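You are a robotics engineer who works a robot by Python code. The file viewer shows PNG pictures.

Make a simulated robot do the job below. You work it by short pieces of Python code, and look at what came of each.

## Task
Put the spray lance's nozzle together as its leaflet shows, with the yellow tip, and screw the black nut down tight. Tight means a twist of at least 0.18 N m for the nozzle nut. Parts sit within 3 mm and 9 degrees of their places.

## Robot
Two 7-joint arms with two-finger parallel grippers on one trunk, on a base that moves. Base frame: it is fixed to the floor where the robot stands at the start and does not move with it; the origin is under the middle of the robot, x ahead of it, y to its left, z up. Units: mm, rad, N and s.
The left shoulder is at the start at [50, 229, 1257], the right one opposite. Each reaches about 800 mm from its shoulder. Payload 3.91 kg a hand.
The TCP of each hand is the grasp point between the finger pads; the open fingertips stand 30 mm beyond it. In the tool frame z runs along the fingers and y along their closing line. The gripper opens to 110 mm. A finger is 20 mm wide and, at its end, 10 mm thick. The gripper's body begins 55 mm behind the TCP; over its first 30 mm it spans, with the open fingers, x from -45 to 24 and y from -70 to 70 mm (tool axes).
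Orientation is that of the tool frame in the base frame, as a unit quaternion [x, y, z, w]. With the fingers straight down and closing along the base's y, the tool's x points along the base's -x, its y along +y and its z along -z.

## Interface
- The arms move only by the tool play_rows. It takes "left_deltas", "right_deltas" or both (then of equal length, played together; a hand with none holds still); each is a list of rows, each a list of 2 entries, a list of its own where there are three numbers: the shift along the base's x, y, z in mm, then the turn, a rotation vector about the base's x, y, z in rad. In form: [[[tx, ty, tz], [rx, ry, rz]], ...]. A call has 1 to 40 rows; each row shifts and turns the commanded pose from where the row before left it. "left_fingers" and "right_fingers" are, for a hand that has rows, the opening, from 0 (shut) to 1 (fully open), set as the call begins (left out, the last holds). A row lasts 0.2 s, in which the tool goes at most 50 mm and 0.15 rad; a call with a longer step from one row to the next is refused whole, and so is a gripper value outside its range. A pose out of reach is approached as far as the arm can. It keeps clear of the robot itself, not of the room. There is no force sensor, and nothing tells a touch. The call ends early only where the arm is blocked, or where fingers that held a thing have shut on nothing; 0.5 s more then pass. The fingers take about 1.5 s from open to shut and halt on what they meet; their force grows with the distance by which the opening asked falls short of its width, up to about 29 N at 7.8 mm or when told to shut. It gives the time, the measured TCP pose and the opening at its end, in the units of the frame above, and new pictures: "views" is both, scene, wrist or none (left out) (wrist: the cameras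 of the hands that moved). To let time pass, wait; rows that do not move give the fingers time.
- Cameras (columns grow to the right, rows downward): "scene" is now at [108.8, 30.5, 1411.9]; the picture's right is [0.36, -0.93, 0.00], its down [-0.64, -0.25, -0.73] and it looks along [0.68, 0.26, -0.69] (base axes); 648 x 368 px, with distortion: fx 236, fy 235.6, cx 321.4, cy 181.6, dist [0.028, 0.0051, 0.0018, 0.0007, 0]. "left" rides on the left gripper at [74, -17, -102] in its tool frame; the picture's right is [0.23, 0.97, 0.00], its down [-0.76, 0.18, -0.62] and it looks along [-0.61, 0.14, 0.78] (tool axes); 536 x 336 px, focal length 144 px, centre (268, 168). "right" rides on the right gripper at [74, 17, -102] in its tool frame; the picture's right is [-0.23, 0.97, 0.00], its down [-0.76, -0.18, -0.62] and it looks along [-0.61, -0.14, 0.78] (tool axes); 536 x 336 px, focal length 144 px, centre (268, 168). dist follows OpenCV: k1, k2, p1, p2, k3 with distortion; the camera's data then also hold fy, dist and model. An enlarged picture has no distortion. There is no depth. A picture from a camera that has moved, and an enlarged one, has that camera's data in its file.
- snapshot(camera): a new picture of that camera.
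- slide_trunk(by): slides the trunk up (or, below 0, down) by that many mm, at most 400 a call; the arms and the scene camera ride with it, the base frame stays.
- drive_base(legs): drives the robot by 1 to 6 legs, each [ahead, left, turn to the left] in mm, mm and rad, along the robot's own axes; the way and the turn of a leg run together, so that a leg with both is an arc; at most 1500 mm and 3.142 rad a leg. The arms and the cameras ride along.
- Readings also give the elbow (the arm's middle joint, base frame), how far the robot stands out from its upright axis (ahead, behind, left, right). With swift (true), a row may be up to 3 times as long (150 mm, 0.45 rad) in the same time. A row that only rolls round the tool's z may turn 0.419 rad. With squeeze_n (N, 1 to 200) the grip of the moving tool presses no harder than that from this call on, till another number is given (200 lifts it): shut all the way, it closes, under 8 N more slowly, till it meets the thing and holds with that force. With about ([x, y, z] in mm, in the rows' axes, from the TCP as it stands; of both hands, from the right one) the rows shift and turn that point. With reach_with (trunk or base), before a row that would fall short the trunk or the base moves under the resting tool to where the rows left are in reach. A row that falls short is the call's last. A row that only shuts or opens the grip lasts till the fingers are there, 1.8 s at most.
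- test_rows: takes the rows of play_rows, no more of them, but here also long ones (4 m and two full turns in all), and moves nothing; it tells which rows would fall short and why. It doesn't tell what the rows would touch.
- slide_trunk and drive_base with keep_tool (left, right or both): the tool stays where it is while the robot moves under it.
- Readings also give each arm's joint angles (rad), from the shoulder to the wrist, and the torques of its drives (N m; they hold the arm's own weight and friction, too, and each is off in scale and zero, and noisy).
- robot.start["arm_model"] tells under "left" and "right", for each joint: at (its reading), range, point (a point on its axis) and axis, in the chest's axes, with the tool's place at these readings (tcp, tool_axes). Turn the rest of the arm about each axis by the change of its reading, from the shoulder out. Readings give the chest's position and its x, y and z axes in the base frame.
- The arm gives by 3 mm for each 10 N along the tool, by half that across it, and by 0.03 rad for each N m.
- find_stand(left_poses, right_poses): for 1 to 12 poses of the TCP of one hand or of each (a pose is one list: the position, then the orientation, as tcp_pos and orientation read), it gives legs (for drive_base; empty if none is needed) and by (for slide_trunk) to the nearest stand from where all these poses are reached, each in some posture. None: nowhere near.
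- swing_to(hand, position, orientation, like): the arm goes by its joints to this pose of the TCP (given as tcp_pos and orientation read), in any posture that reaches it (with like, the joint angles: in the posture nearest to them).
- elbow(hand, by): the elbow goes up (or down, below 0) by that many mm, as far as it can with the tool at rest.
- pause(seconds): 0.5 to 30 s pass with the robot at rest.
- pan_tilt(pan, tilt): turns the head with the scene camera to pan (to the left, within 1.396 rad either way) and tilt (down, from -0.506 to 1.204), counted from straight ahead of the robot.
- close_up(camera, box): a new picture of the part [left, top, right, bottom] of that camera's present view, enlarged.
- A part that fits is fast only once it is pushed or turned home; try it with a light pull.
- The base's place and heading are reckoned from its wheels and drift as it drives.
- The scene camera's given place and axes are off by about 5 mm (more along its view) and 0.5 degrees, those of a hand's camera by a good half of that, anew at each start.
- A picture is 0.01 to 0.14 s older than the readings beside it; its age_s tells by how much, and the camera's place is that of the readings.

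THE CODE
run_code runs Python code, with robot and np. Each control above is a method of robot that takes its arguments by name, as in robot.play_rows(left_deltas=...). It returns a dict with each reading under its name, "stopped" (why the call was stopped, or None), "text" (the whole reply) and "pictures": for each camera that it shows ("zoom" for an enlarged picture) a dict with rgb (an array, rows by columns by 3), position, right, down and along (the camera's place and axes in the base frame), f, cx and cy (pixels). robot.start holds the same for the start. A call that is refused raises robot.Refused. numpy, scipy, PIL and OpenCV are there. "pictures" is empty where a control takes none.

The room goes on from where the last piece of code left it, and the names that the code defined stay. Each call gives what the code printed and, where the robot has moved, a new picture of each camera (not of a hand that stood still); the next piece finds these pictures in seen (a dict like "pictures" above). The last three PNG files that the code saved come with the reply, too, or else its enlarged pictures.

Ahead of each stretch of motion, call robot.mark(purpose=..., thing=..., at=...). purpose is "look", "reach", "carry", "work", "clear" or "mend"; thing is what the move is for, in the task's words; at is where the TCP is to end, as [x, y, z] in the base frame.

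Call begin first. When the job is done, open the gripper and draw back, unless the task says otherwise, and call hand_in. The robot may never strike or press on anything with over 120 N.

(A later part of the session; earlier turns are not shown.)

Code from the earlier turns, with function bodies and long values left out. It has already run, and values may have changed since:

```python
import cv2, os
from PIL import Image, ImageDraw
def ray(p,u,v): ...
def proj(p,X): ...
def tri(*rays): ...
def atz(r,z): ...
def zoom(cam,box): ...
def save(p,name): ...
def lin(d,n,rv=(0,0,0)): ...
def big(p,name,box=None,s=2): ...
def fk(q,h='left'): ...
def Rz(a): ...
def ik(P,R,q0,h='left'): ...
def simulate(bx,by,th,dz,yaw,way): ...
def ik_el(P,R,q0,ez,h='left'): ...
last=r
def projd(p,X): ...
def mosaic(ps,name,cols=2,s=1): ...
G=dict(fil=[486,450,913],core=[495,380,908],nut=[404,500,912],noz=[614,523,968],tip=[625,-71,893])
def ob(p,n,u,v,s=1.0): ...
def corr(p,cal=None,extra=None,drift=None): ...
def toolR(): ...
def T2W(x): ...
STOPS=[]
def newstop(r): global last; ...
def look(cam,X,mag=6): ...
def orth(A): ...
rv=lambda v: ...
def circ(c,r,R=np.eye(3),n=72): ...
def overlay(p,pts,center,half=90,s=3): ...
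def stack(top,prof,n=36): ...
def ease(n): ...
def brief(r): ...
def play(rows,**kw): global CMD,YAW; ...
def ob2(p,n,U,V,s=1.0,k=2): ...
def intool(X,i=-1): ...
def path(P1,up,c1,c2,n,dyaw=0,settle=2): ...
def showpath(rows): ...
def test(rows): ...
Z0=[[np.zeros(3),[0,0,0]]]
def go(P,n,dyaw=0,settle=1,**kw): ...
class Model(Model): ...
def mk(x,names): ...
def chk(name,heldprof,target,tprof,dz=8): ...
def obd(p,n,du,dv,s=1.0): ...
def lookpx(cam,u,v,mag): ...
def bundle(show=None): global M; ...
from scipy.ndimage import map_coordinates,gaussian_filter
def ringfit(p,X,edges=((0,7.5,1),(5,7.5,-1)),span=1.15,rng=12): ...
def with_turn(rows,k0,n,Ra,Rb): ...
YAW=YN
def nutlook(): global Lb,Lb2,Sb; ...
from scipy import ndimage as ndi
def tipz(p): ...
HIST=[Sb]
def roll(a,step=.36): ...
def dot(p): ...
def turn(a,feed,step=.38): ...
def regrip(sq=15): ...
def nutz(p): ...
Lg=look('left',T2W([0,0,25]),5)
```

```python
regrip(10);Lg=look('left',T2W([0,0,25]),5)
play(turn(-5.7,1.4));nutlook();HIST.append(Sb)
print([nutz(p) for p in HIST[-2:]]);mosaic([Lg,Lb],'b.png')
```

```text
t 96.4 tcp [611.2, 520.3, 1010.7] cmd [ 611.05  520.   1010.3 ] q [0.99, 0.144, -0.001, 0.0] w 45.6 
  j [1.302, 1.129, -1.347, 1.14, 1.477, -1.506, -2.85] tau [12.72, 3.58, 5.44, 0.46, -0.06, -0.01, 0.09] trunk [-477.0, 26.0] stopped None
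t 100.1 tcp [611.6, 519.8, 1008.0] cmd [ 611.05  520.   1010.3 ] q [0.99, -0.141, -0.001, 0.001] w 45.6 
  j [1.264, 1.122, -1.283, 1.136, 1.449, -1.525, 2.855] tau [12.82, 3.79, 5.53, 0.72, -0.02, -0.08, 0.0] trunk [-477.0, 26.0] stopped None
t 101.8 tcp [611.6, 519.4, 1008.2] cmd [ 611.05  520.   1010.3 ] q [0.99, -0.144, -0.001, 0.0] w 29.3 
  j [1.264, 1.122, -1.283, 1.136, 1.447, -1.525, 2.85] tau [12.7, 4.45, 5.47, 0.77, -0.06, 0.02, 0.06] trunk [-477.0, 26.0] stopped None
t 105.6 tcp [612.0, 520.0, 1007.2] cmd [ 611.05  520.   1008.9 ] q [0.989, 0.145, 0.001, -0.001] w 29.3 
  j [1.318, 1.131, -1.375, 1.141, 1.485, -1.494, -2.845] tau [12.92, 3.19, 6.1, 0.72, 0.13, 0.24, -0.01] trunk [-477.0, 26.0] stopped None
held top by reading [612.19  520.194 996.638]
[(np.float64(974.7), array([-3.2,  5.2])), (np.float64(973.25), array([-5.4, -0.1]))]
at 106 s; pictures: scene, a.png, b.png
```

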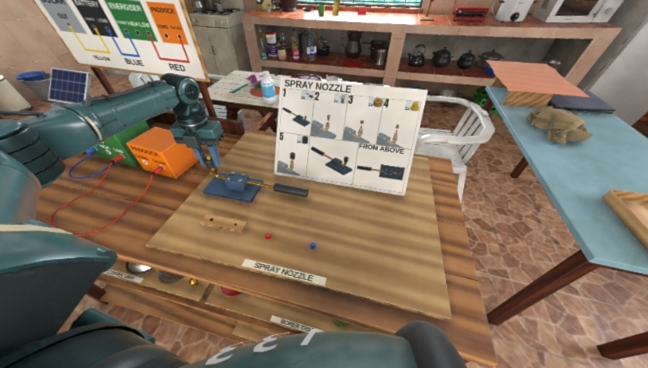

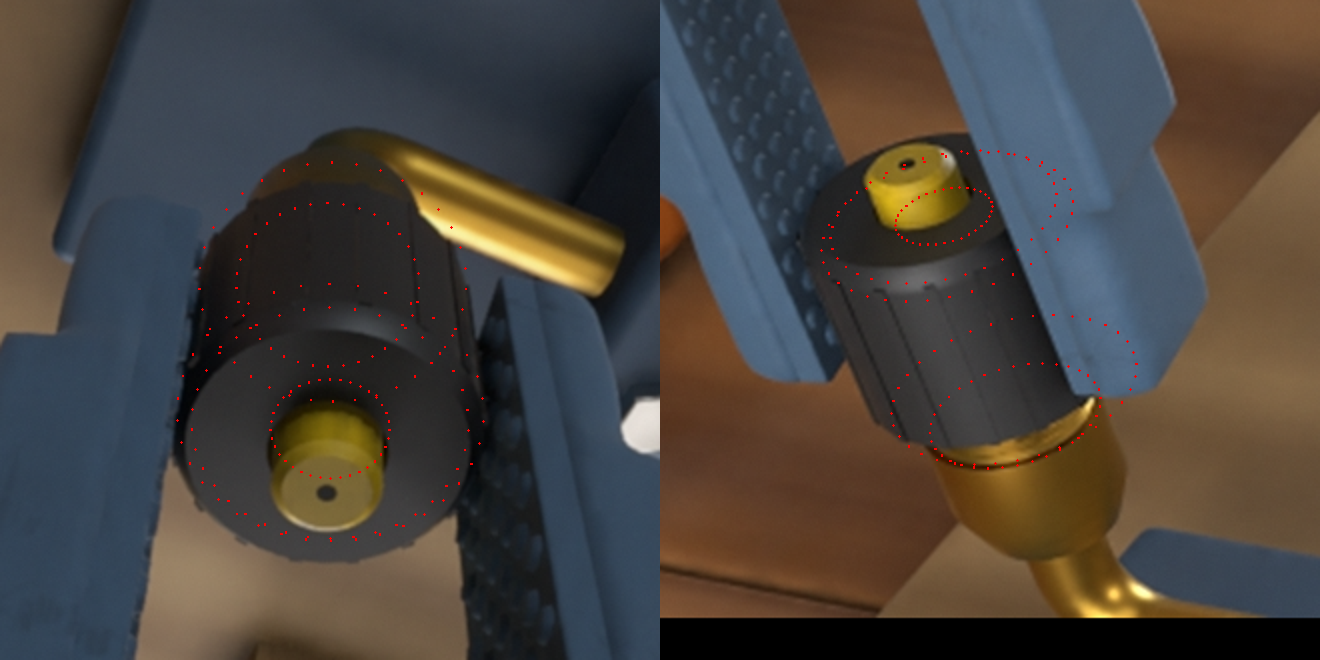

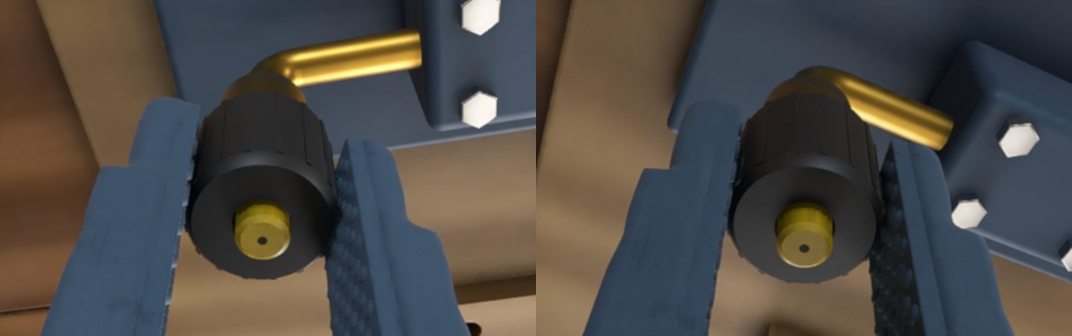

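```python
robot.mark(purpose="work",thing="black nut",at=[611,520,1007.6])
regrip(14);Lg=look('left',T2W([0,0,25]),5);SEQ=[Lg]
for a in (1.4,0.85,0.85,0.85,0.85,0.85):
    play(turn(-a,a*0.24,.29));SEQ.append(look('left',T2W([0,0,25]),5))
    if last['stopped'] or last['left_joint torques'][6]<-0.11: break
print(YAW);nutlook();HIST.append(Sb);print(nutz(Sb));mosaic(SEQ,'b.png')
```

```text
t 106.2 tcp [612.2, 519.8, 1007.3] cmd [ 611.05  520.   1008.9 ] q [0.989, 0.145, 0.001, -0.001] w 45.7 
  j [1.318, 1.131, -1.375, 1.141, 1.485, -1.494, -2.845] tau [13.3, 2.94, 5.49, 0.15, -0.05, -0.1, 0.08] trunk [-477.0, 26.0] stopped None
t 109.8 tcp [611.2, 519.8, 1009.2] cmd [ 611.05  520.   1008.9 ] q [0.99, -0.143, 0.0, 0.001] w 45.7 
  j [1.26, 1.121, -1.274, 1.134, 1.445, -1.529, 2.855] tau [12.48, 3.75, 5.48, 0.86, -0.04, -0.05, 0.0] trunk [-477.0, 26.0] stopped None
t 111.2 tcp [611.2, 519.7, 1009.1] cmd [ 611.05  520.   1008.9 ] q [0.99, -0.143, 0.0, 0.001] w 28.6 
  j [1.26, 1.121, -1.274, 1.134, 1.445, -1.529, 2.854] tau [12.78, 3.75, 5.39, 0.38, 0.0, -0.09, 0.01] trunk [-477.0, 26.0] stopped None
t 112.8 tcp [610.3, 518.9, 1009.0] cmd [ 611.05  520.   1008.56] q [-0.662, 0.75, 0.001, -0.001] w 28.6 
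  j [1.269, 1.126, -1.295, 1.141, 1.452, -1.52, 1.452] tau [13.09, 4.75, 6.02, 0.44, -0.56, 0.44, -0.03] trunk [-477.0, 26.0] stopped None
t 113.9 tcp [609.4, 517.9, 1008.5] cmd [ 611.05  520.   1008.36] q [-0.296, 0.955, 0.001, -0.002] w 28.6 
  j [1.292, 1.129, -1.332, 1.14, 1.471, -1.513, 0.602] tau [13.53, 4.68, 6.03, -0.74, -0.88, 0.6, -0.05] trunk [-477.0, 26.0] stopped None
t 115.0 tcp [611.8, 521.2, 1007.7] cmd [ 611.05  520.   1008.16] q [0.121, 0.993, 0.0, 0.0] w 29.0 
  j [1.312, 1.127, -1.363, 1.138, 1.482, -1.501, -0.239] tau [13.23, 4.28, 5.77, -0.04, -0.42, -0.29, -0.19] trunk [-477.0, 26.0] stopped None
-0.2500000000000002
held top by reading [611.573 521.154 997.137]
(np.float64(973.75), array([-5.8,  5. ]))
at 115 s; pictures: scene, left, a.png, b.png
```

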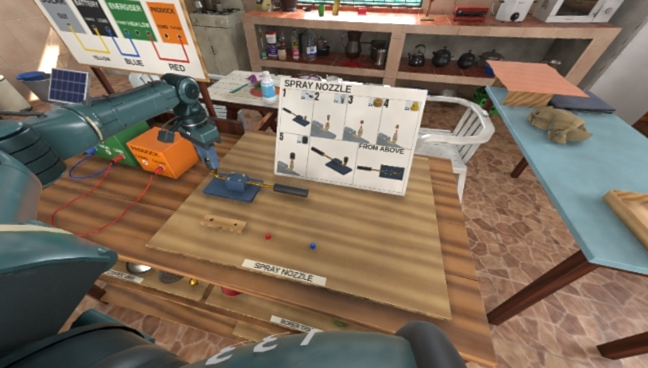

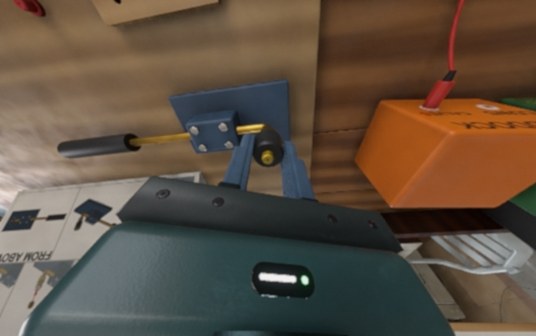

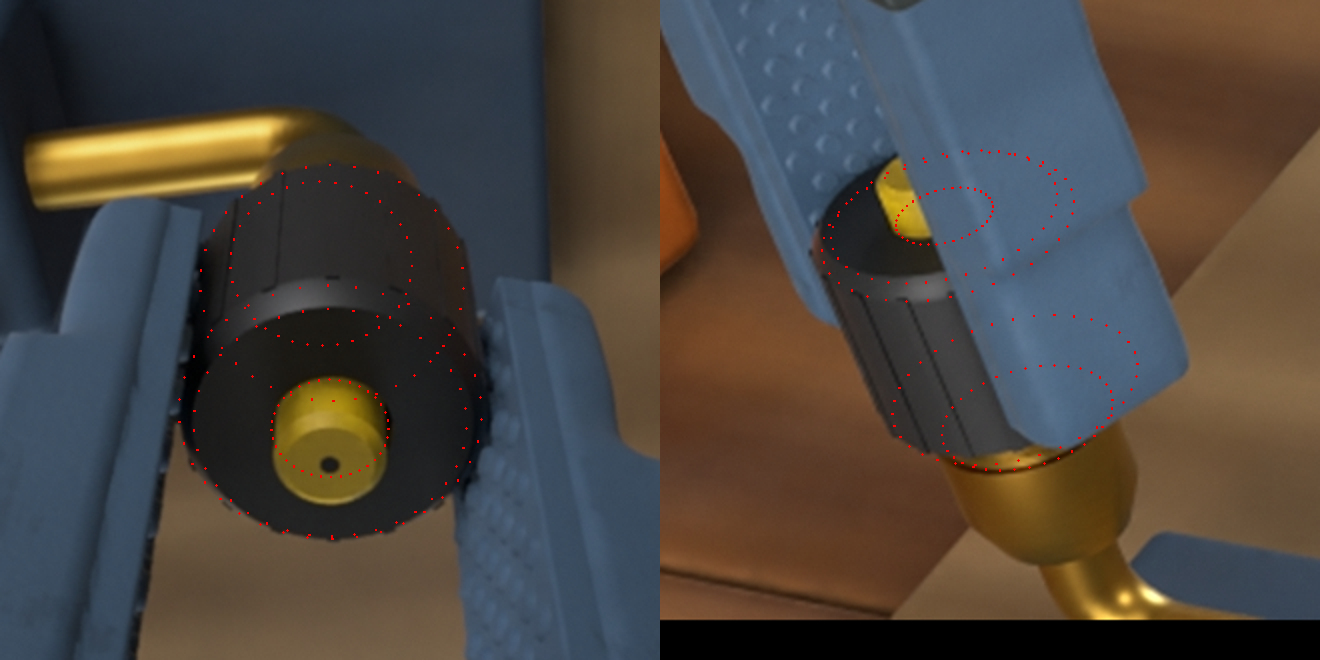

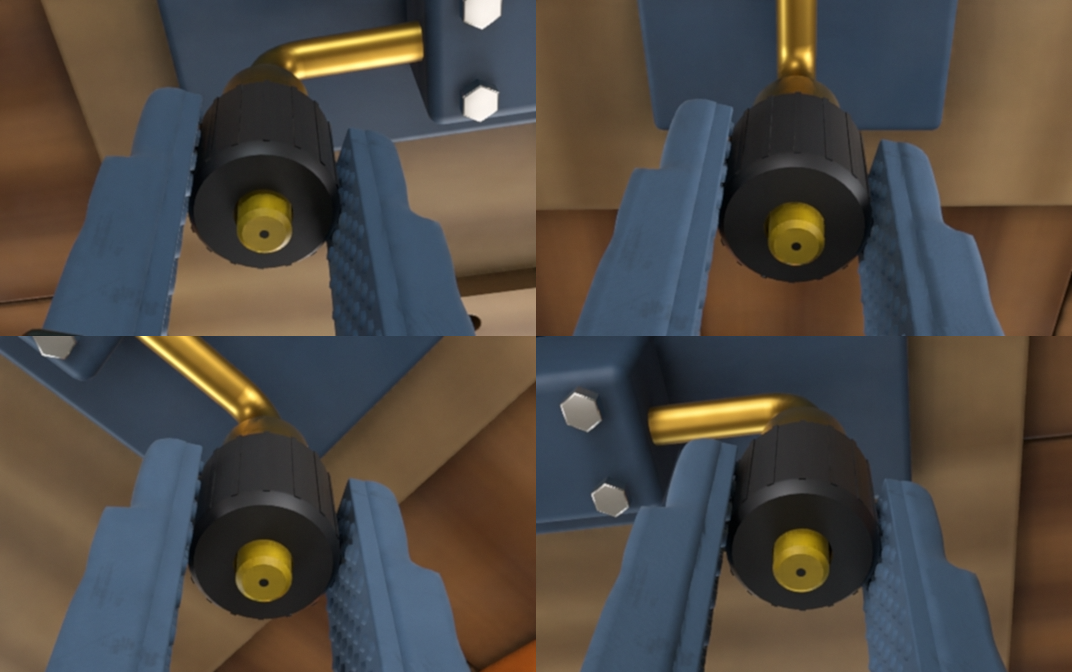

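```python
BOX=[214,116,322,183]
def fixed():
    z=zoom('left',BOX);z['cam']='left';z['stop']=len(STOPS)-1;return z
SEQ=[fixed()]
for k in range(4):
    play((Z0 if k==0 else [])+[[[0,0,0],[0,0,-.1]]],left_fingers=0,squeeze_n=25);SEQ.append(fixed())
    if last['stopped'] or last['left_joint torques'][6]<-0.31: break
def crop(p,g=2.2):
    I=np.clip(np.array(p['rgb'],float)[70:290,170:370]*g,0,255).astype('uint8');return Image.fromarray(I).resize((400,440),Image.BICUBIC)
print(YAW);mosaic([crop(p) for p in SEQ],'b.png',cols=3)
```

```text
t 115.7 tcp [611.8, 521.2, 1007.8] cmd [ 611.05  520.   1008.16] q [0.169, 0.986, -0.001, 0.0] w 28.6 
  j [1.311, 1.127, -1.36, 1.134, 1.482, -1.503, -0.339] tau [13.33, 4.8, 6.14, -0.24, -0.55, -0.12, -0.22] trunk [-477.0, 26.0] stopped None
t 116.7 tcp [610.8, 519.9, 1008.2] cmd [ 611.05  520.   1008.16] q [0.22, 0.975, -0.001, -0.001] w 28.2 
  j [1.307, 1.131, -1.356, 1.14, 1.48, -1.504, -0.44] tau [15.14, 4.67, 6.93, 0.57, -0.26, -0.12, -0.04] trunk [-477.0, 26.0] stopped None
t 117.5 tcp [611.1, 519.4, 1008.8] cmd [ 611.05  520.   1008.16] q [0.267, 0.964, 0.0, -0.002] w 27.9 
  j [1.306, 1.131, -1.353, 1.141, 1.478, -1.504, -0.538] tau [13.16, 5.55, 6.06, 0.3, -0.41, -0.44, -0.21] trunk [-477.0, 26.0] stopped None
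t 118.1 tcp [610.8, 519.5, 1008.8] cmd [ 611.05  520.   1008.16] q [0.314, 0.949, 0.0, 0.0] w 27.9 
  j [1.304, 1.129, -1.349, 1.138, 1.478, -1.506, -0.635] tau [13.7, 5.19, 6.27, -0.05, -0.7, -0.05, -0.39] trunk [-477.0, 26.0] stopped None
-0.6500000000000001
at 118 s; pictures: scene, left, b.png
```

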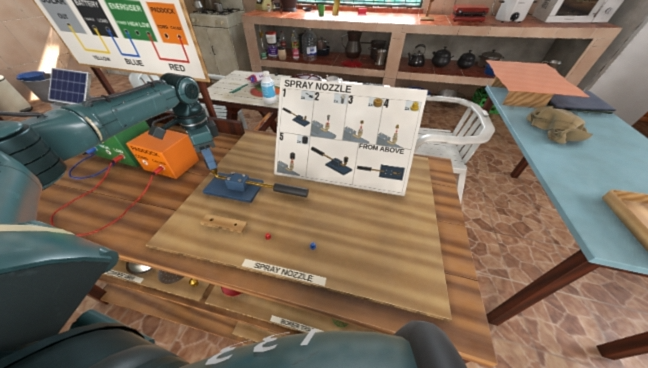

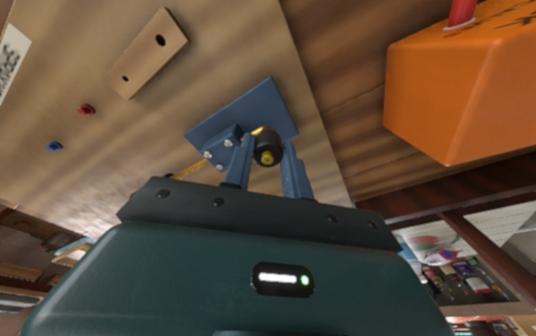

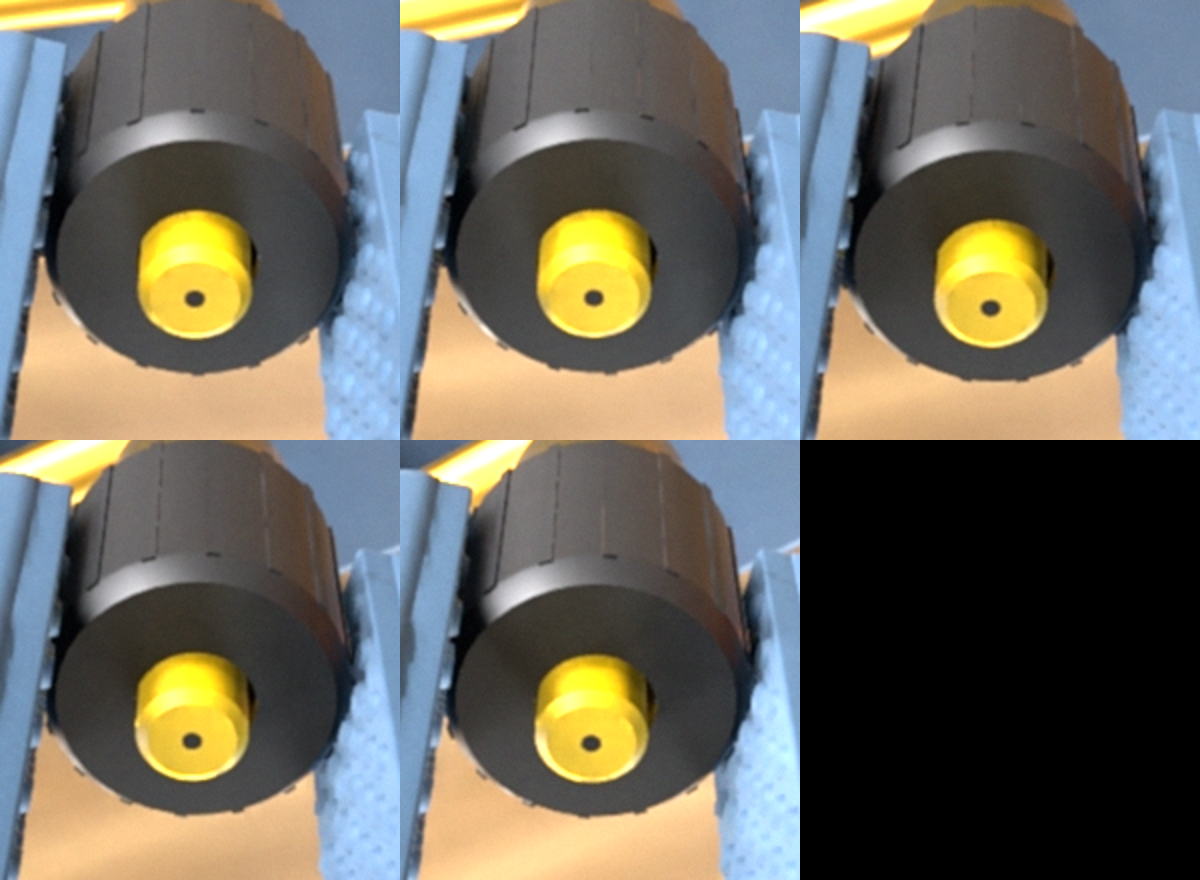

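```python
SBOX=[190,150,244,181]
Sp0=zoom('scene',SBOX)
robot.mark(purpose="work",thing="black nut",at=[611,520,1010.4])
play([[[0,0,1.2],[0,0,0]],[[0,0,1.1],[0,0,0]]])
Sp1=zoom('scene',SBOX);SEQ.append(fixed())
mosaic([Sp0,Sp1],'a.png');mosaic([crop(p) for p in SEQ[-2:]],'b.png')
```

```text
t 118.6 tcp [610.8, 519.5, 1008.8] cmd [ 611.05  520.   1010.46] q [0.317, 0.948, -0.001, -0.001] w 27.9 
  j [1.304, 1.133, -1.347, 1.147, 1.477, -1.506, -0.639] tau [15.35, 4.8, 6.76, 0.03, -0.21, -0.71, -0.25] trunk [-477.0, 26.0] stopped None
at 119 s; pictures: scene, a.png, b.png
```

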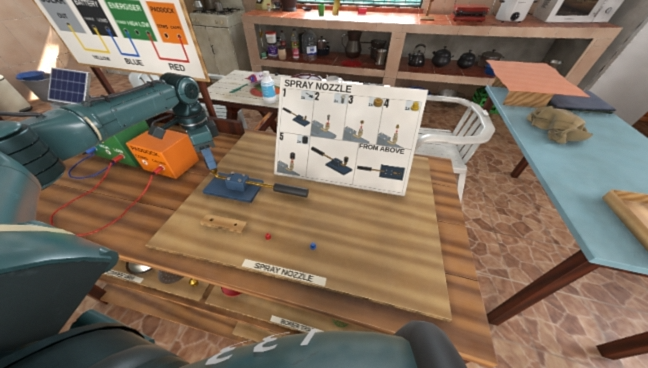

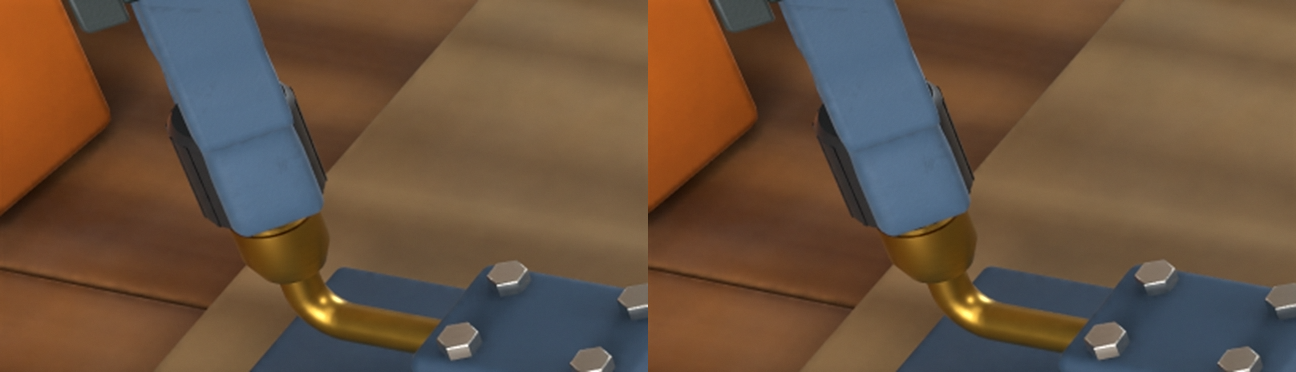

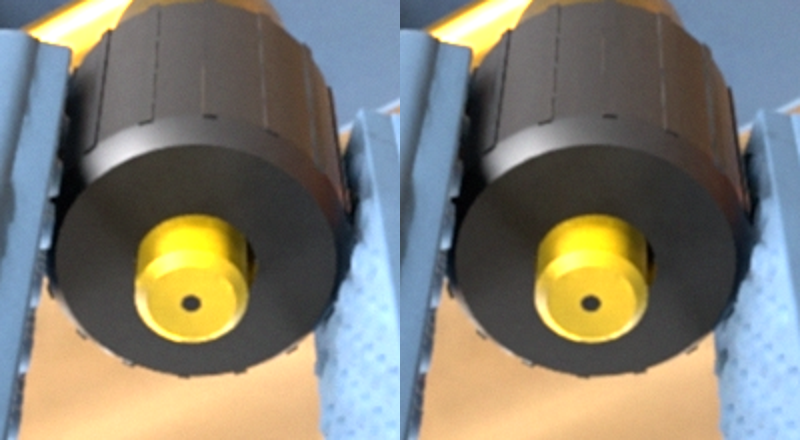

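```python
robot.mark(purpose="work",thing="black nut",at=[611,520,1008.8])
play([[[0,0,-1.6],[0,0,-.06]],[[0,0,0],[0,0,-.07]]]+Z0*2);SEQ.append(fixed())
mosaic([crop(p) for p in SEQ[-2:]],'b.png');print(YAW)
```

```text
t 119.5 tcp [610.6, 519.7, 1008.9] cmd [ 611.05  520.   1008.86] q [0.375, 0.927, 0.0, -0.001] w 27.9 
  j [1.3, 1.129, -1.344, 1.14, 1.475, -1.508, -0.766] tau [13.89, 4.01, 6.02, 0.53, -0.35, -0.02, -0.27] trunk [-477.0, 26.0] stopped None
-0.7800000000000001
at 120 s; pictures: scene, left, b.png
```

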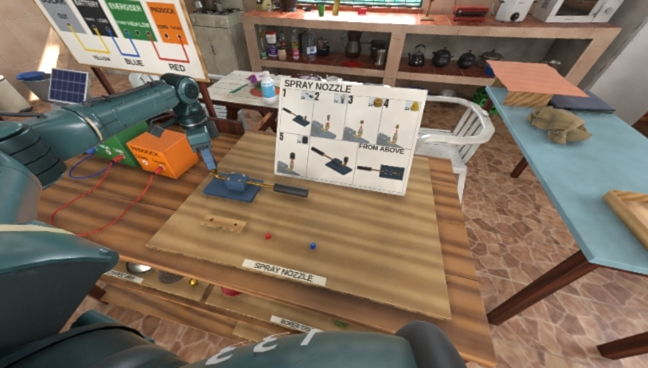

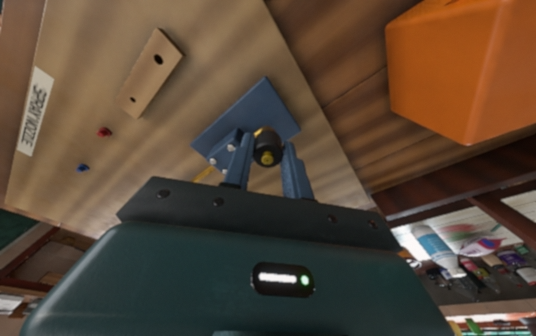

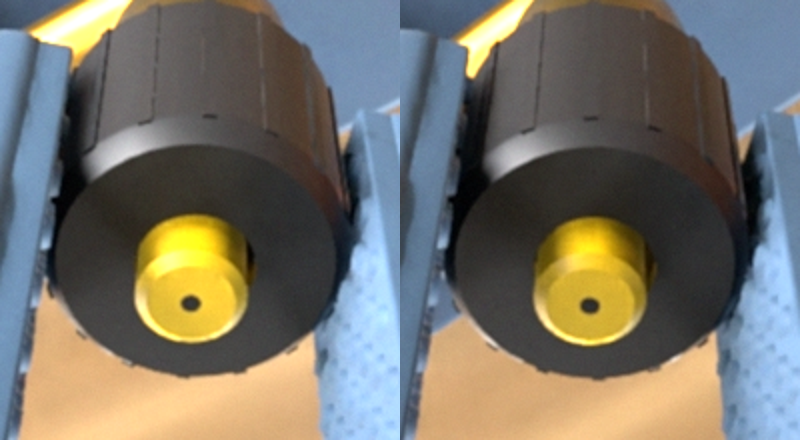

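```python
robot.mark(purpose="clear",thing="black nut",at=[520,520,1120])
play(Z0,left_fingers=0.6)
rows=path([520,520,1120],[10,20],[0,0,50],[40,0,-10],7,settle=0);t_=test(rows);print(t_)
if last['left_gripper_width']>50 and t_.startswith('every'):
    play(rows,left_fingers=1.0)
    Sf=look('scene',G['ring'],10);Lf=look('left',G['ring'],6);print(nutz(Sf));mosaic([Sf,Lf],'a.png',cols=1,s=1.5)
    big(zoom('scene',[140,70,470,300]),'b.png',s=2)
```

```text
t 121.1 tcp [611.0, 520.4, 1008.7] cmd [ 611.05  520.   1008.86] q [0.379, 0.925, -0.001, -0.001] w 66.0 
  j [1.3, 1.129, -1.344, 1.138, 1.475, -1.508, -0.777] tau [12.35, 3.22, 5.36, 0.28, -0.01, 0.01, 0.01] trunk [-477.0, 26.0] stopped None
every row is in reach
t 123.3 tcp [520.1, 517.1, 1119.3] cmd [ 520.  520. 1120.] q [0.379, 0.925, 0.0, 0.0] w 109.8 
  j [1.41, 1.438, -1.225, 1.564, 1.548, -1.759, -0.656] tau [9.14, 2.62, 6.16, 0.16, 0.07, -0.15, -0.02] trunk [-477.0, 26.0] stopped None
(np.float64(972.8), array([-4.6,  1. ]))
at 123 s; pictures: scene, left, a.png, b.png
```

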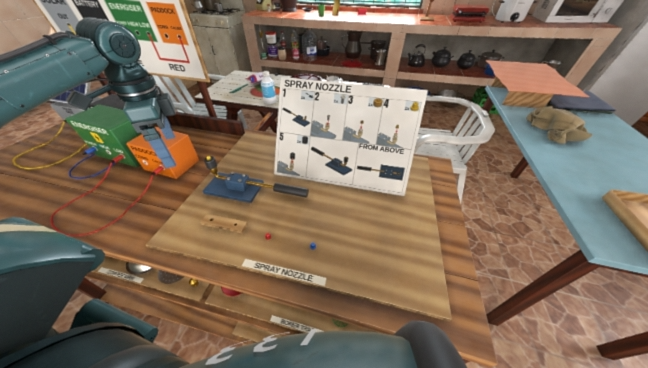

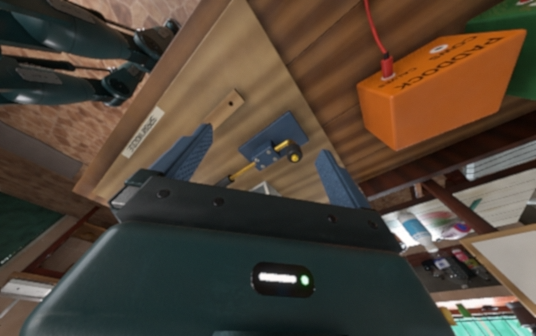

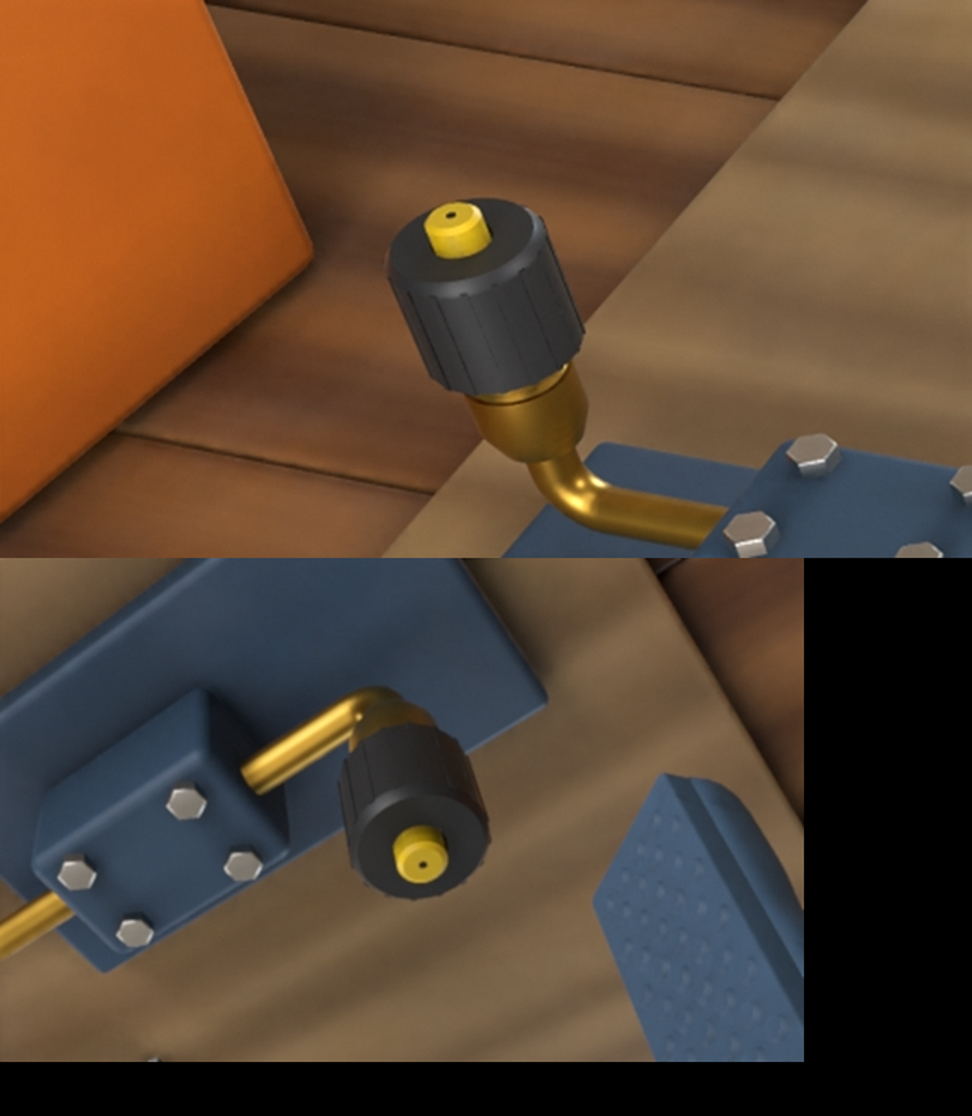

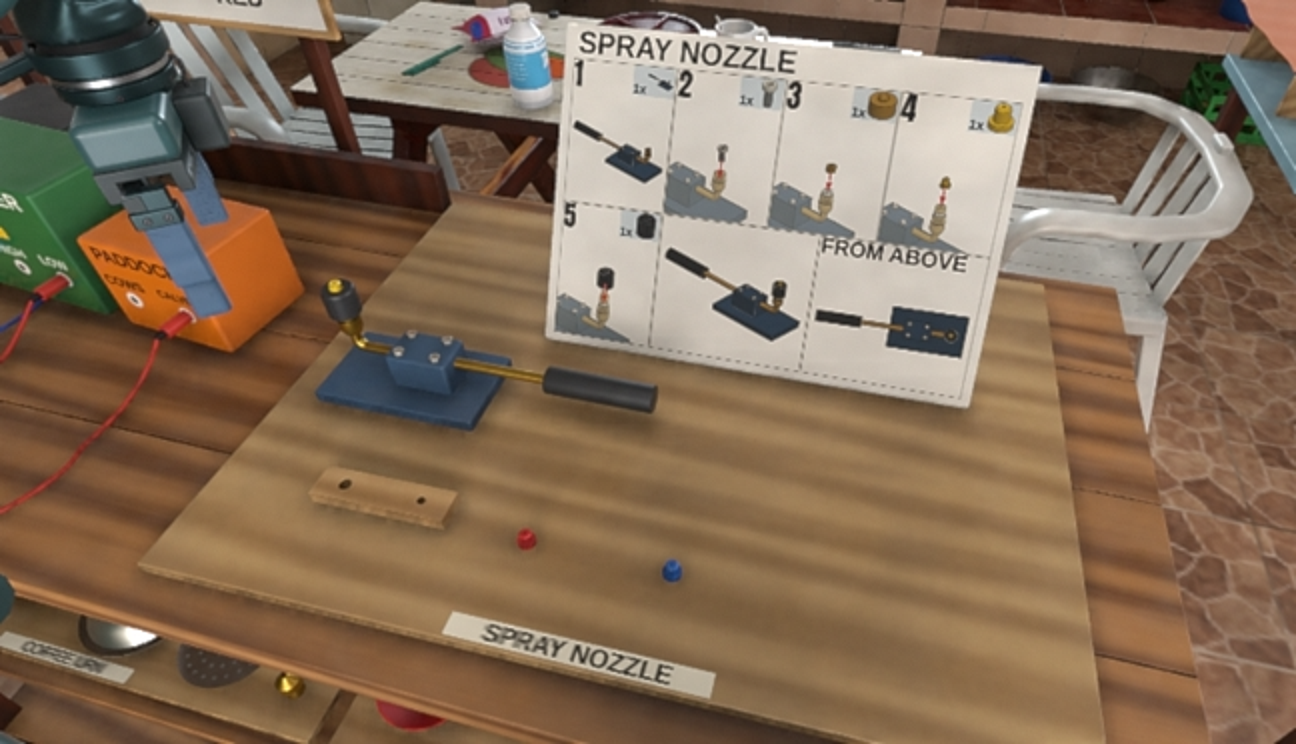

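Request:
hand_in()

```text
Handed in.
```

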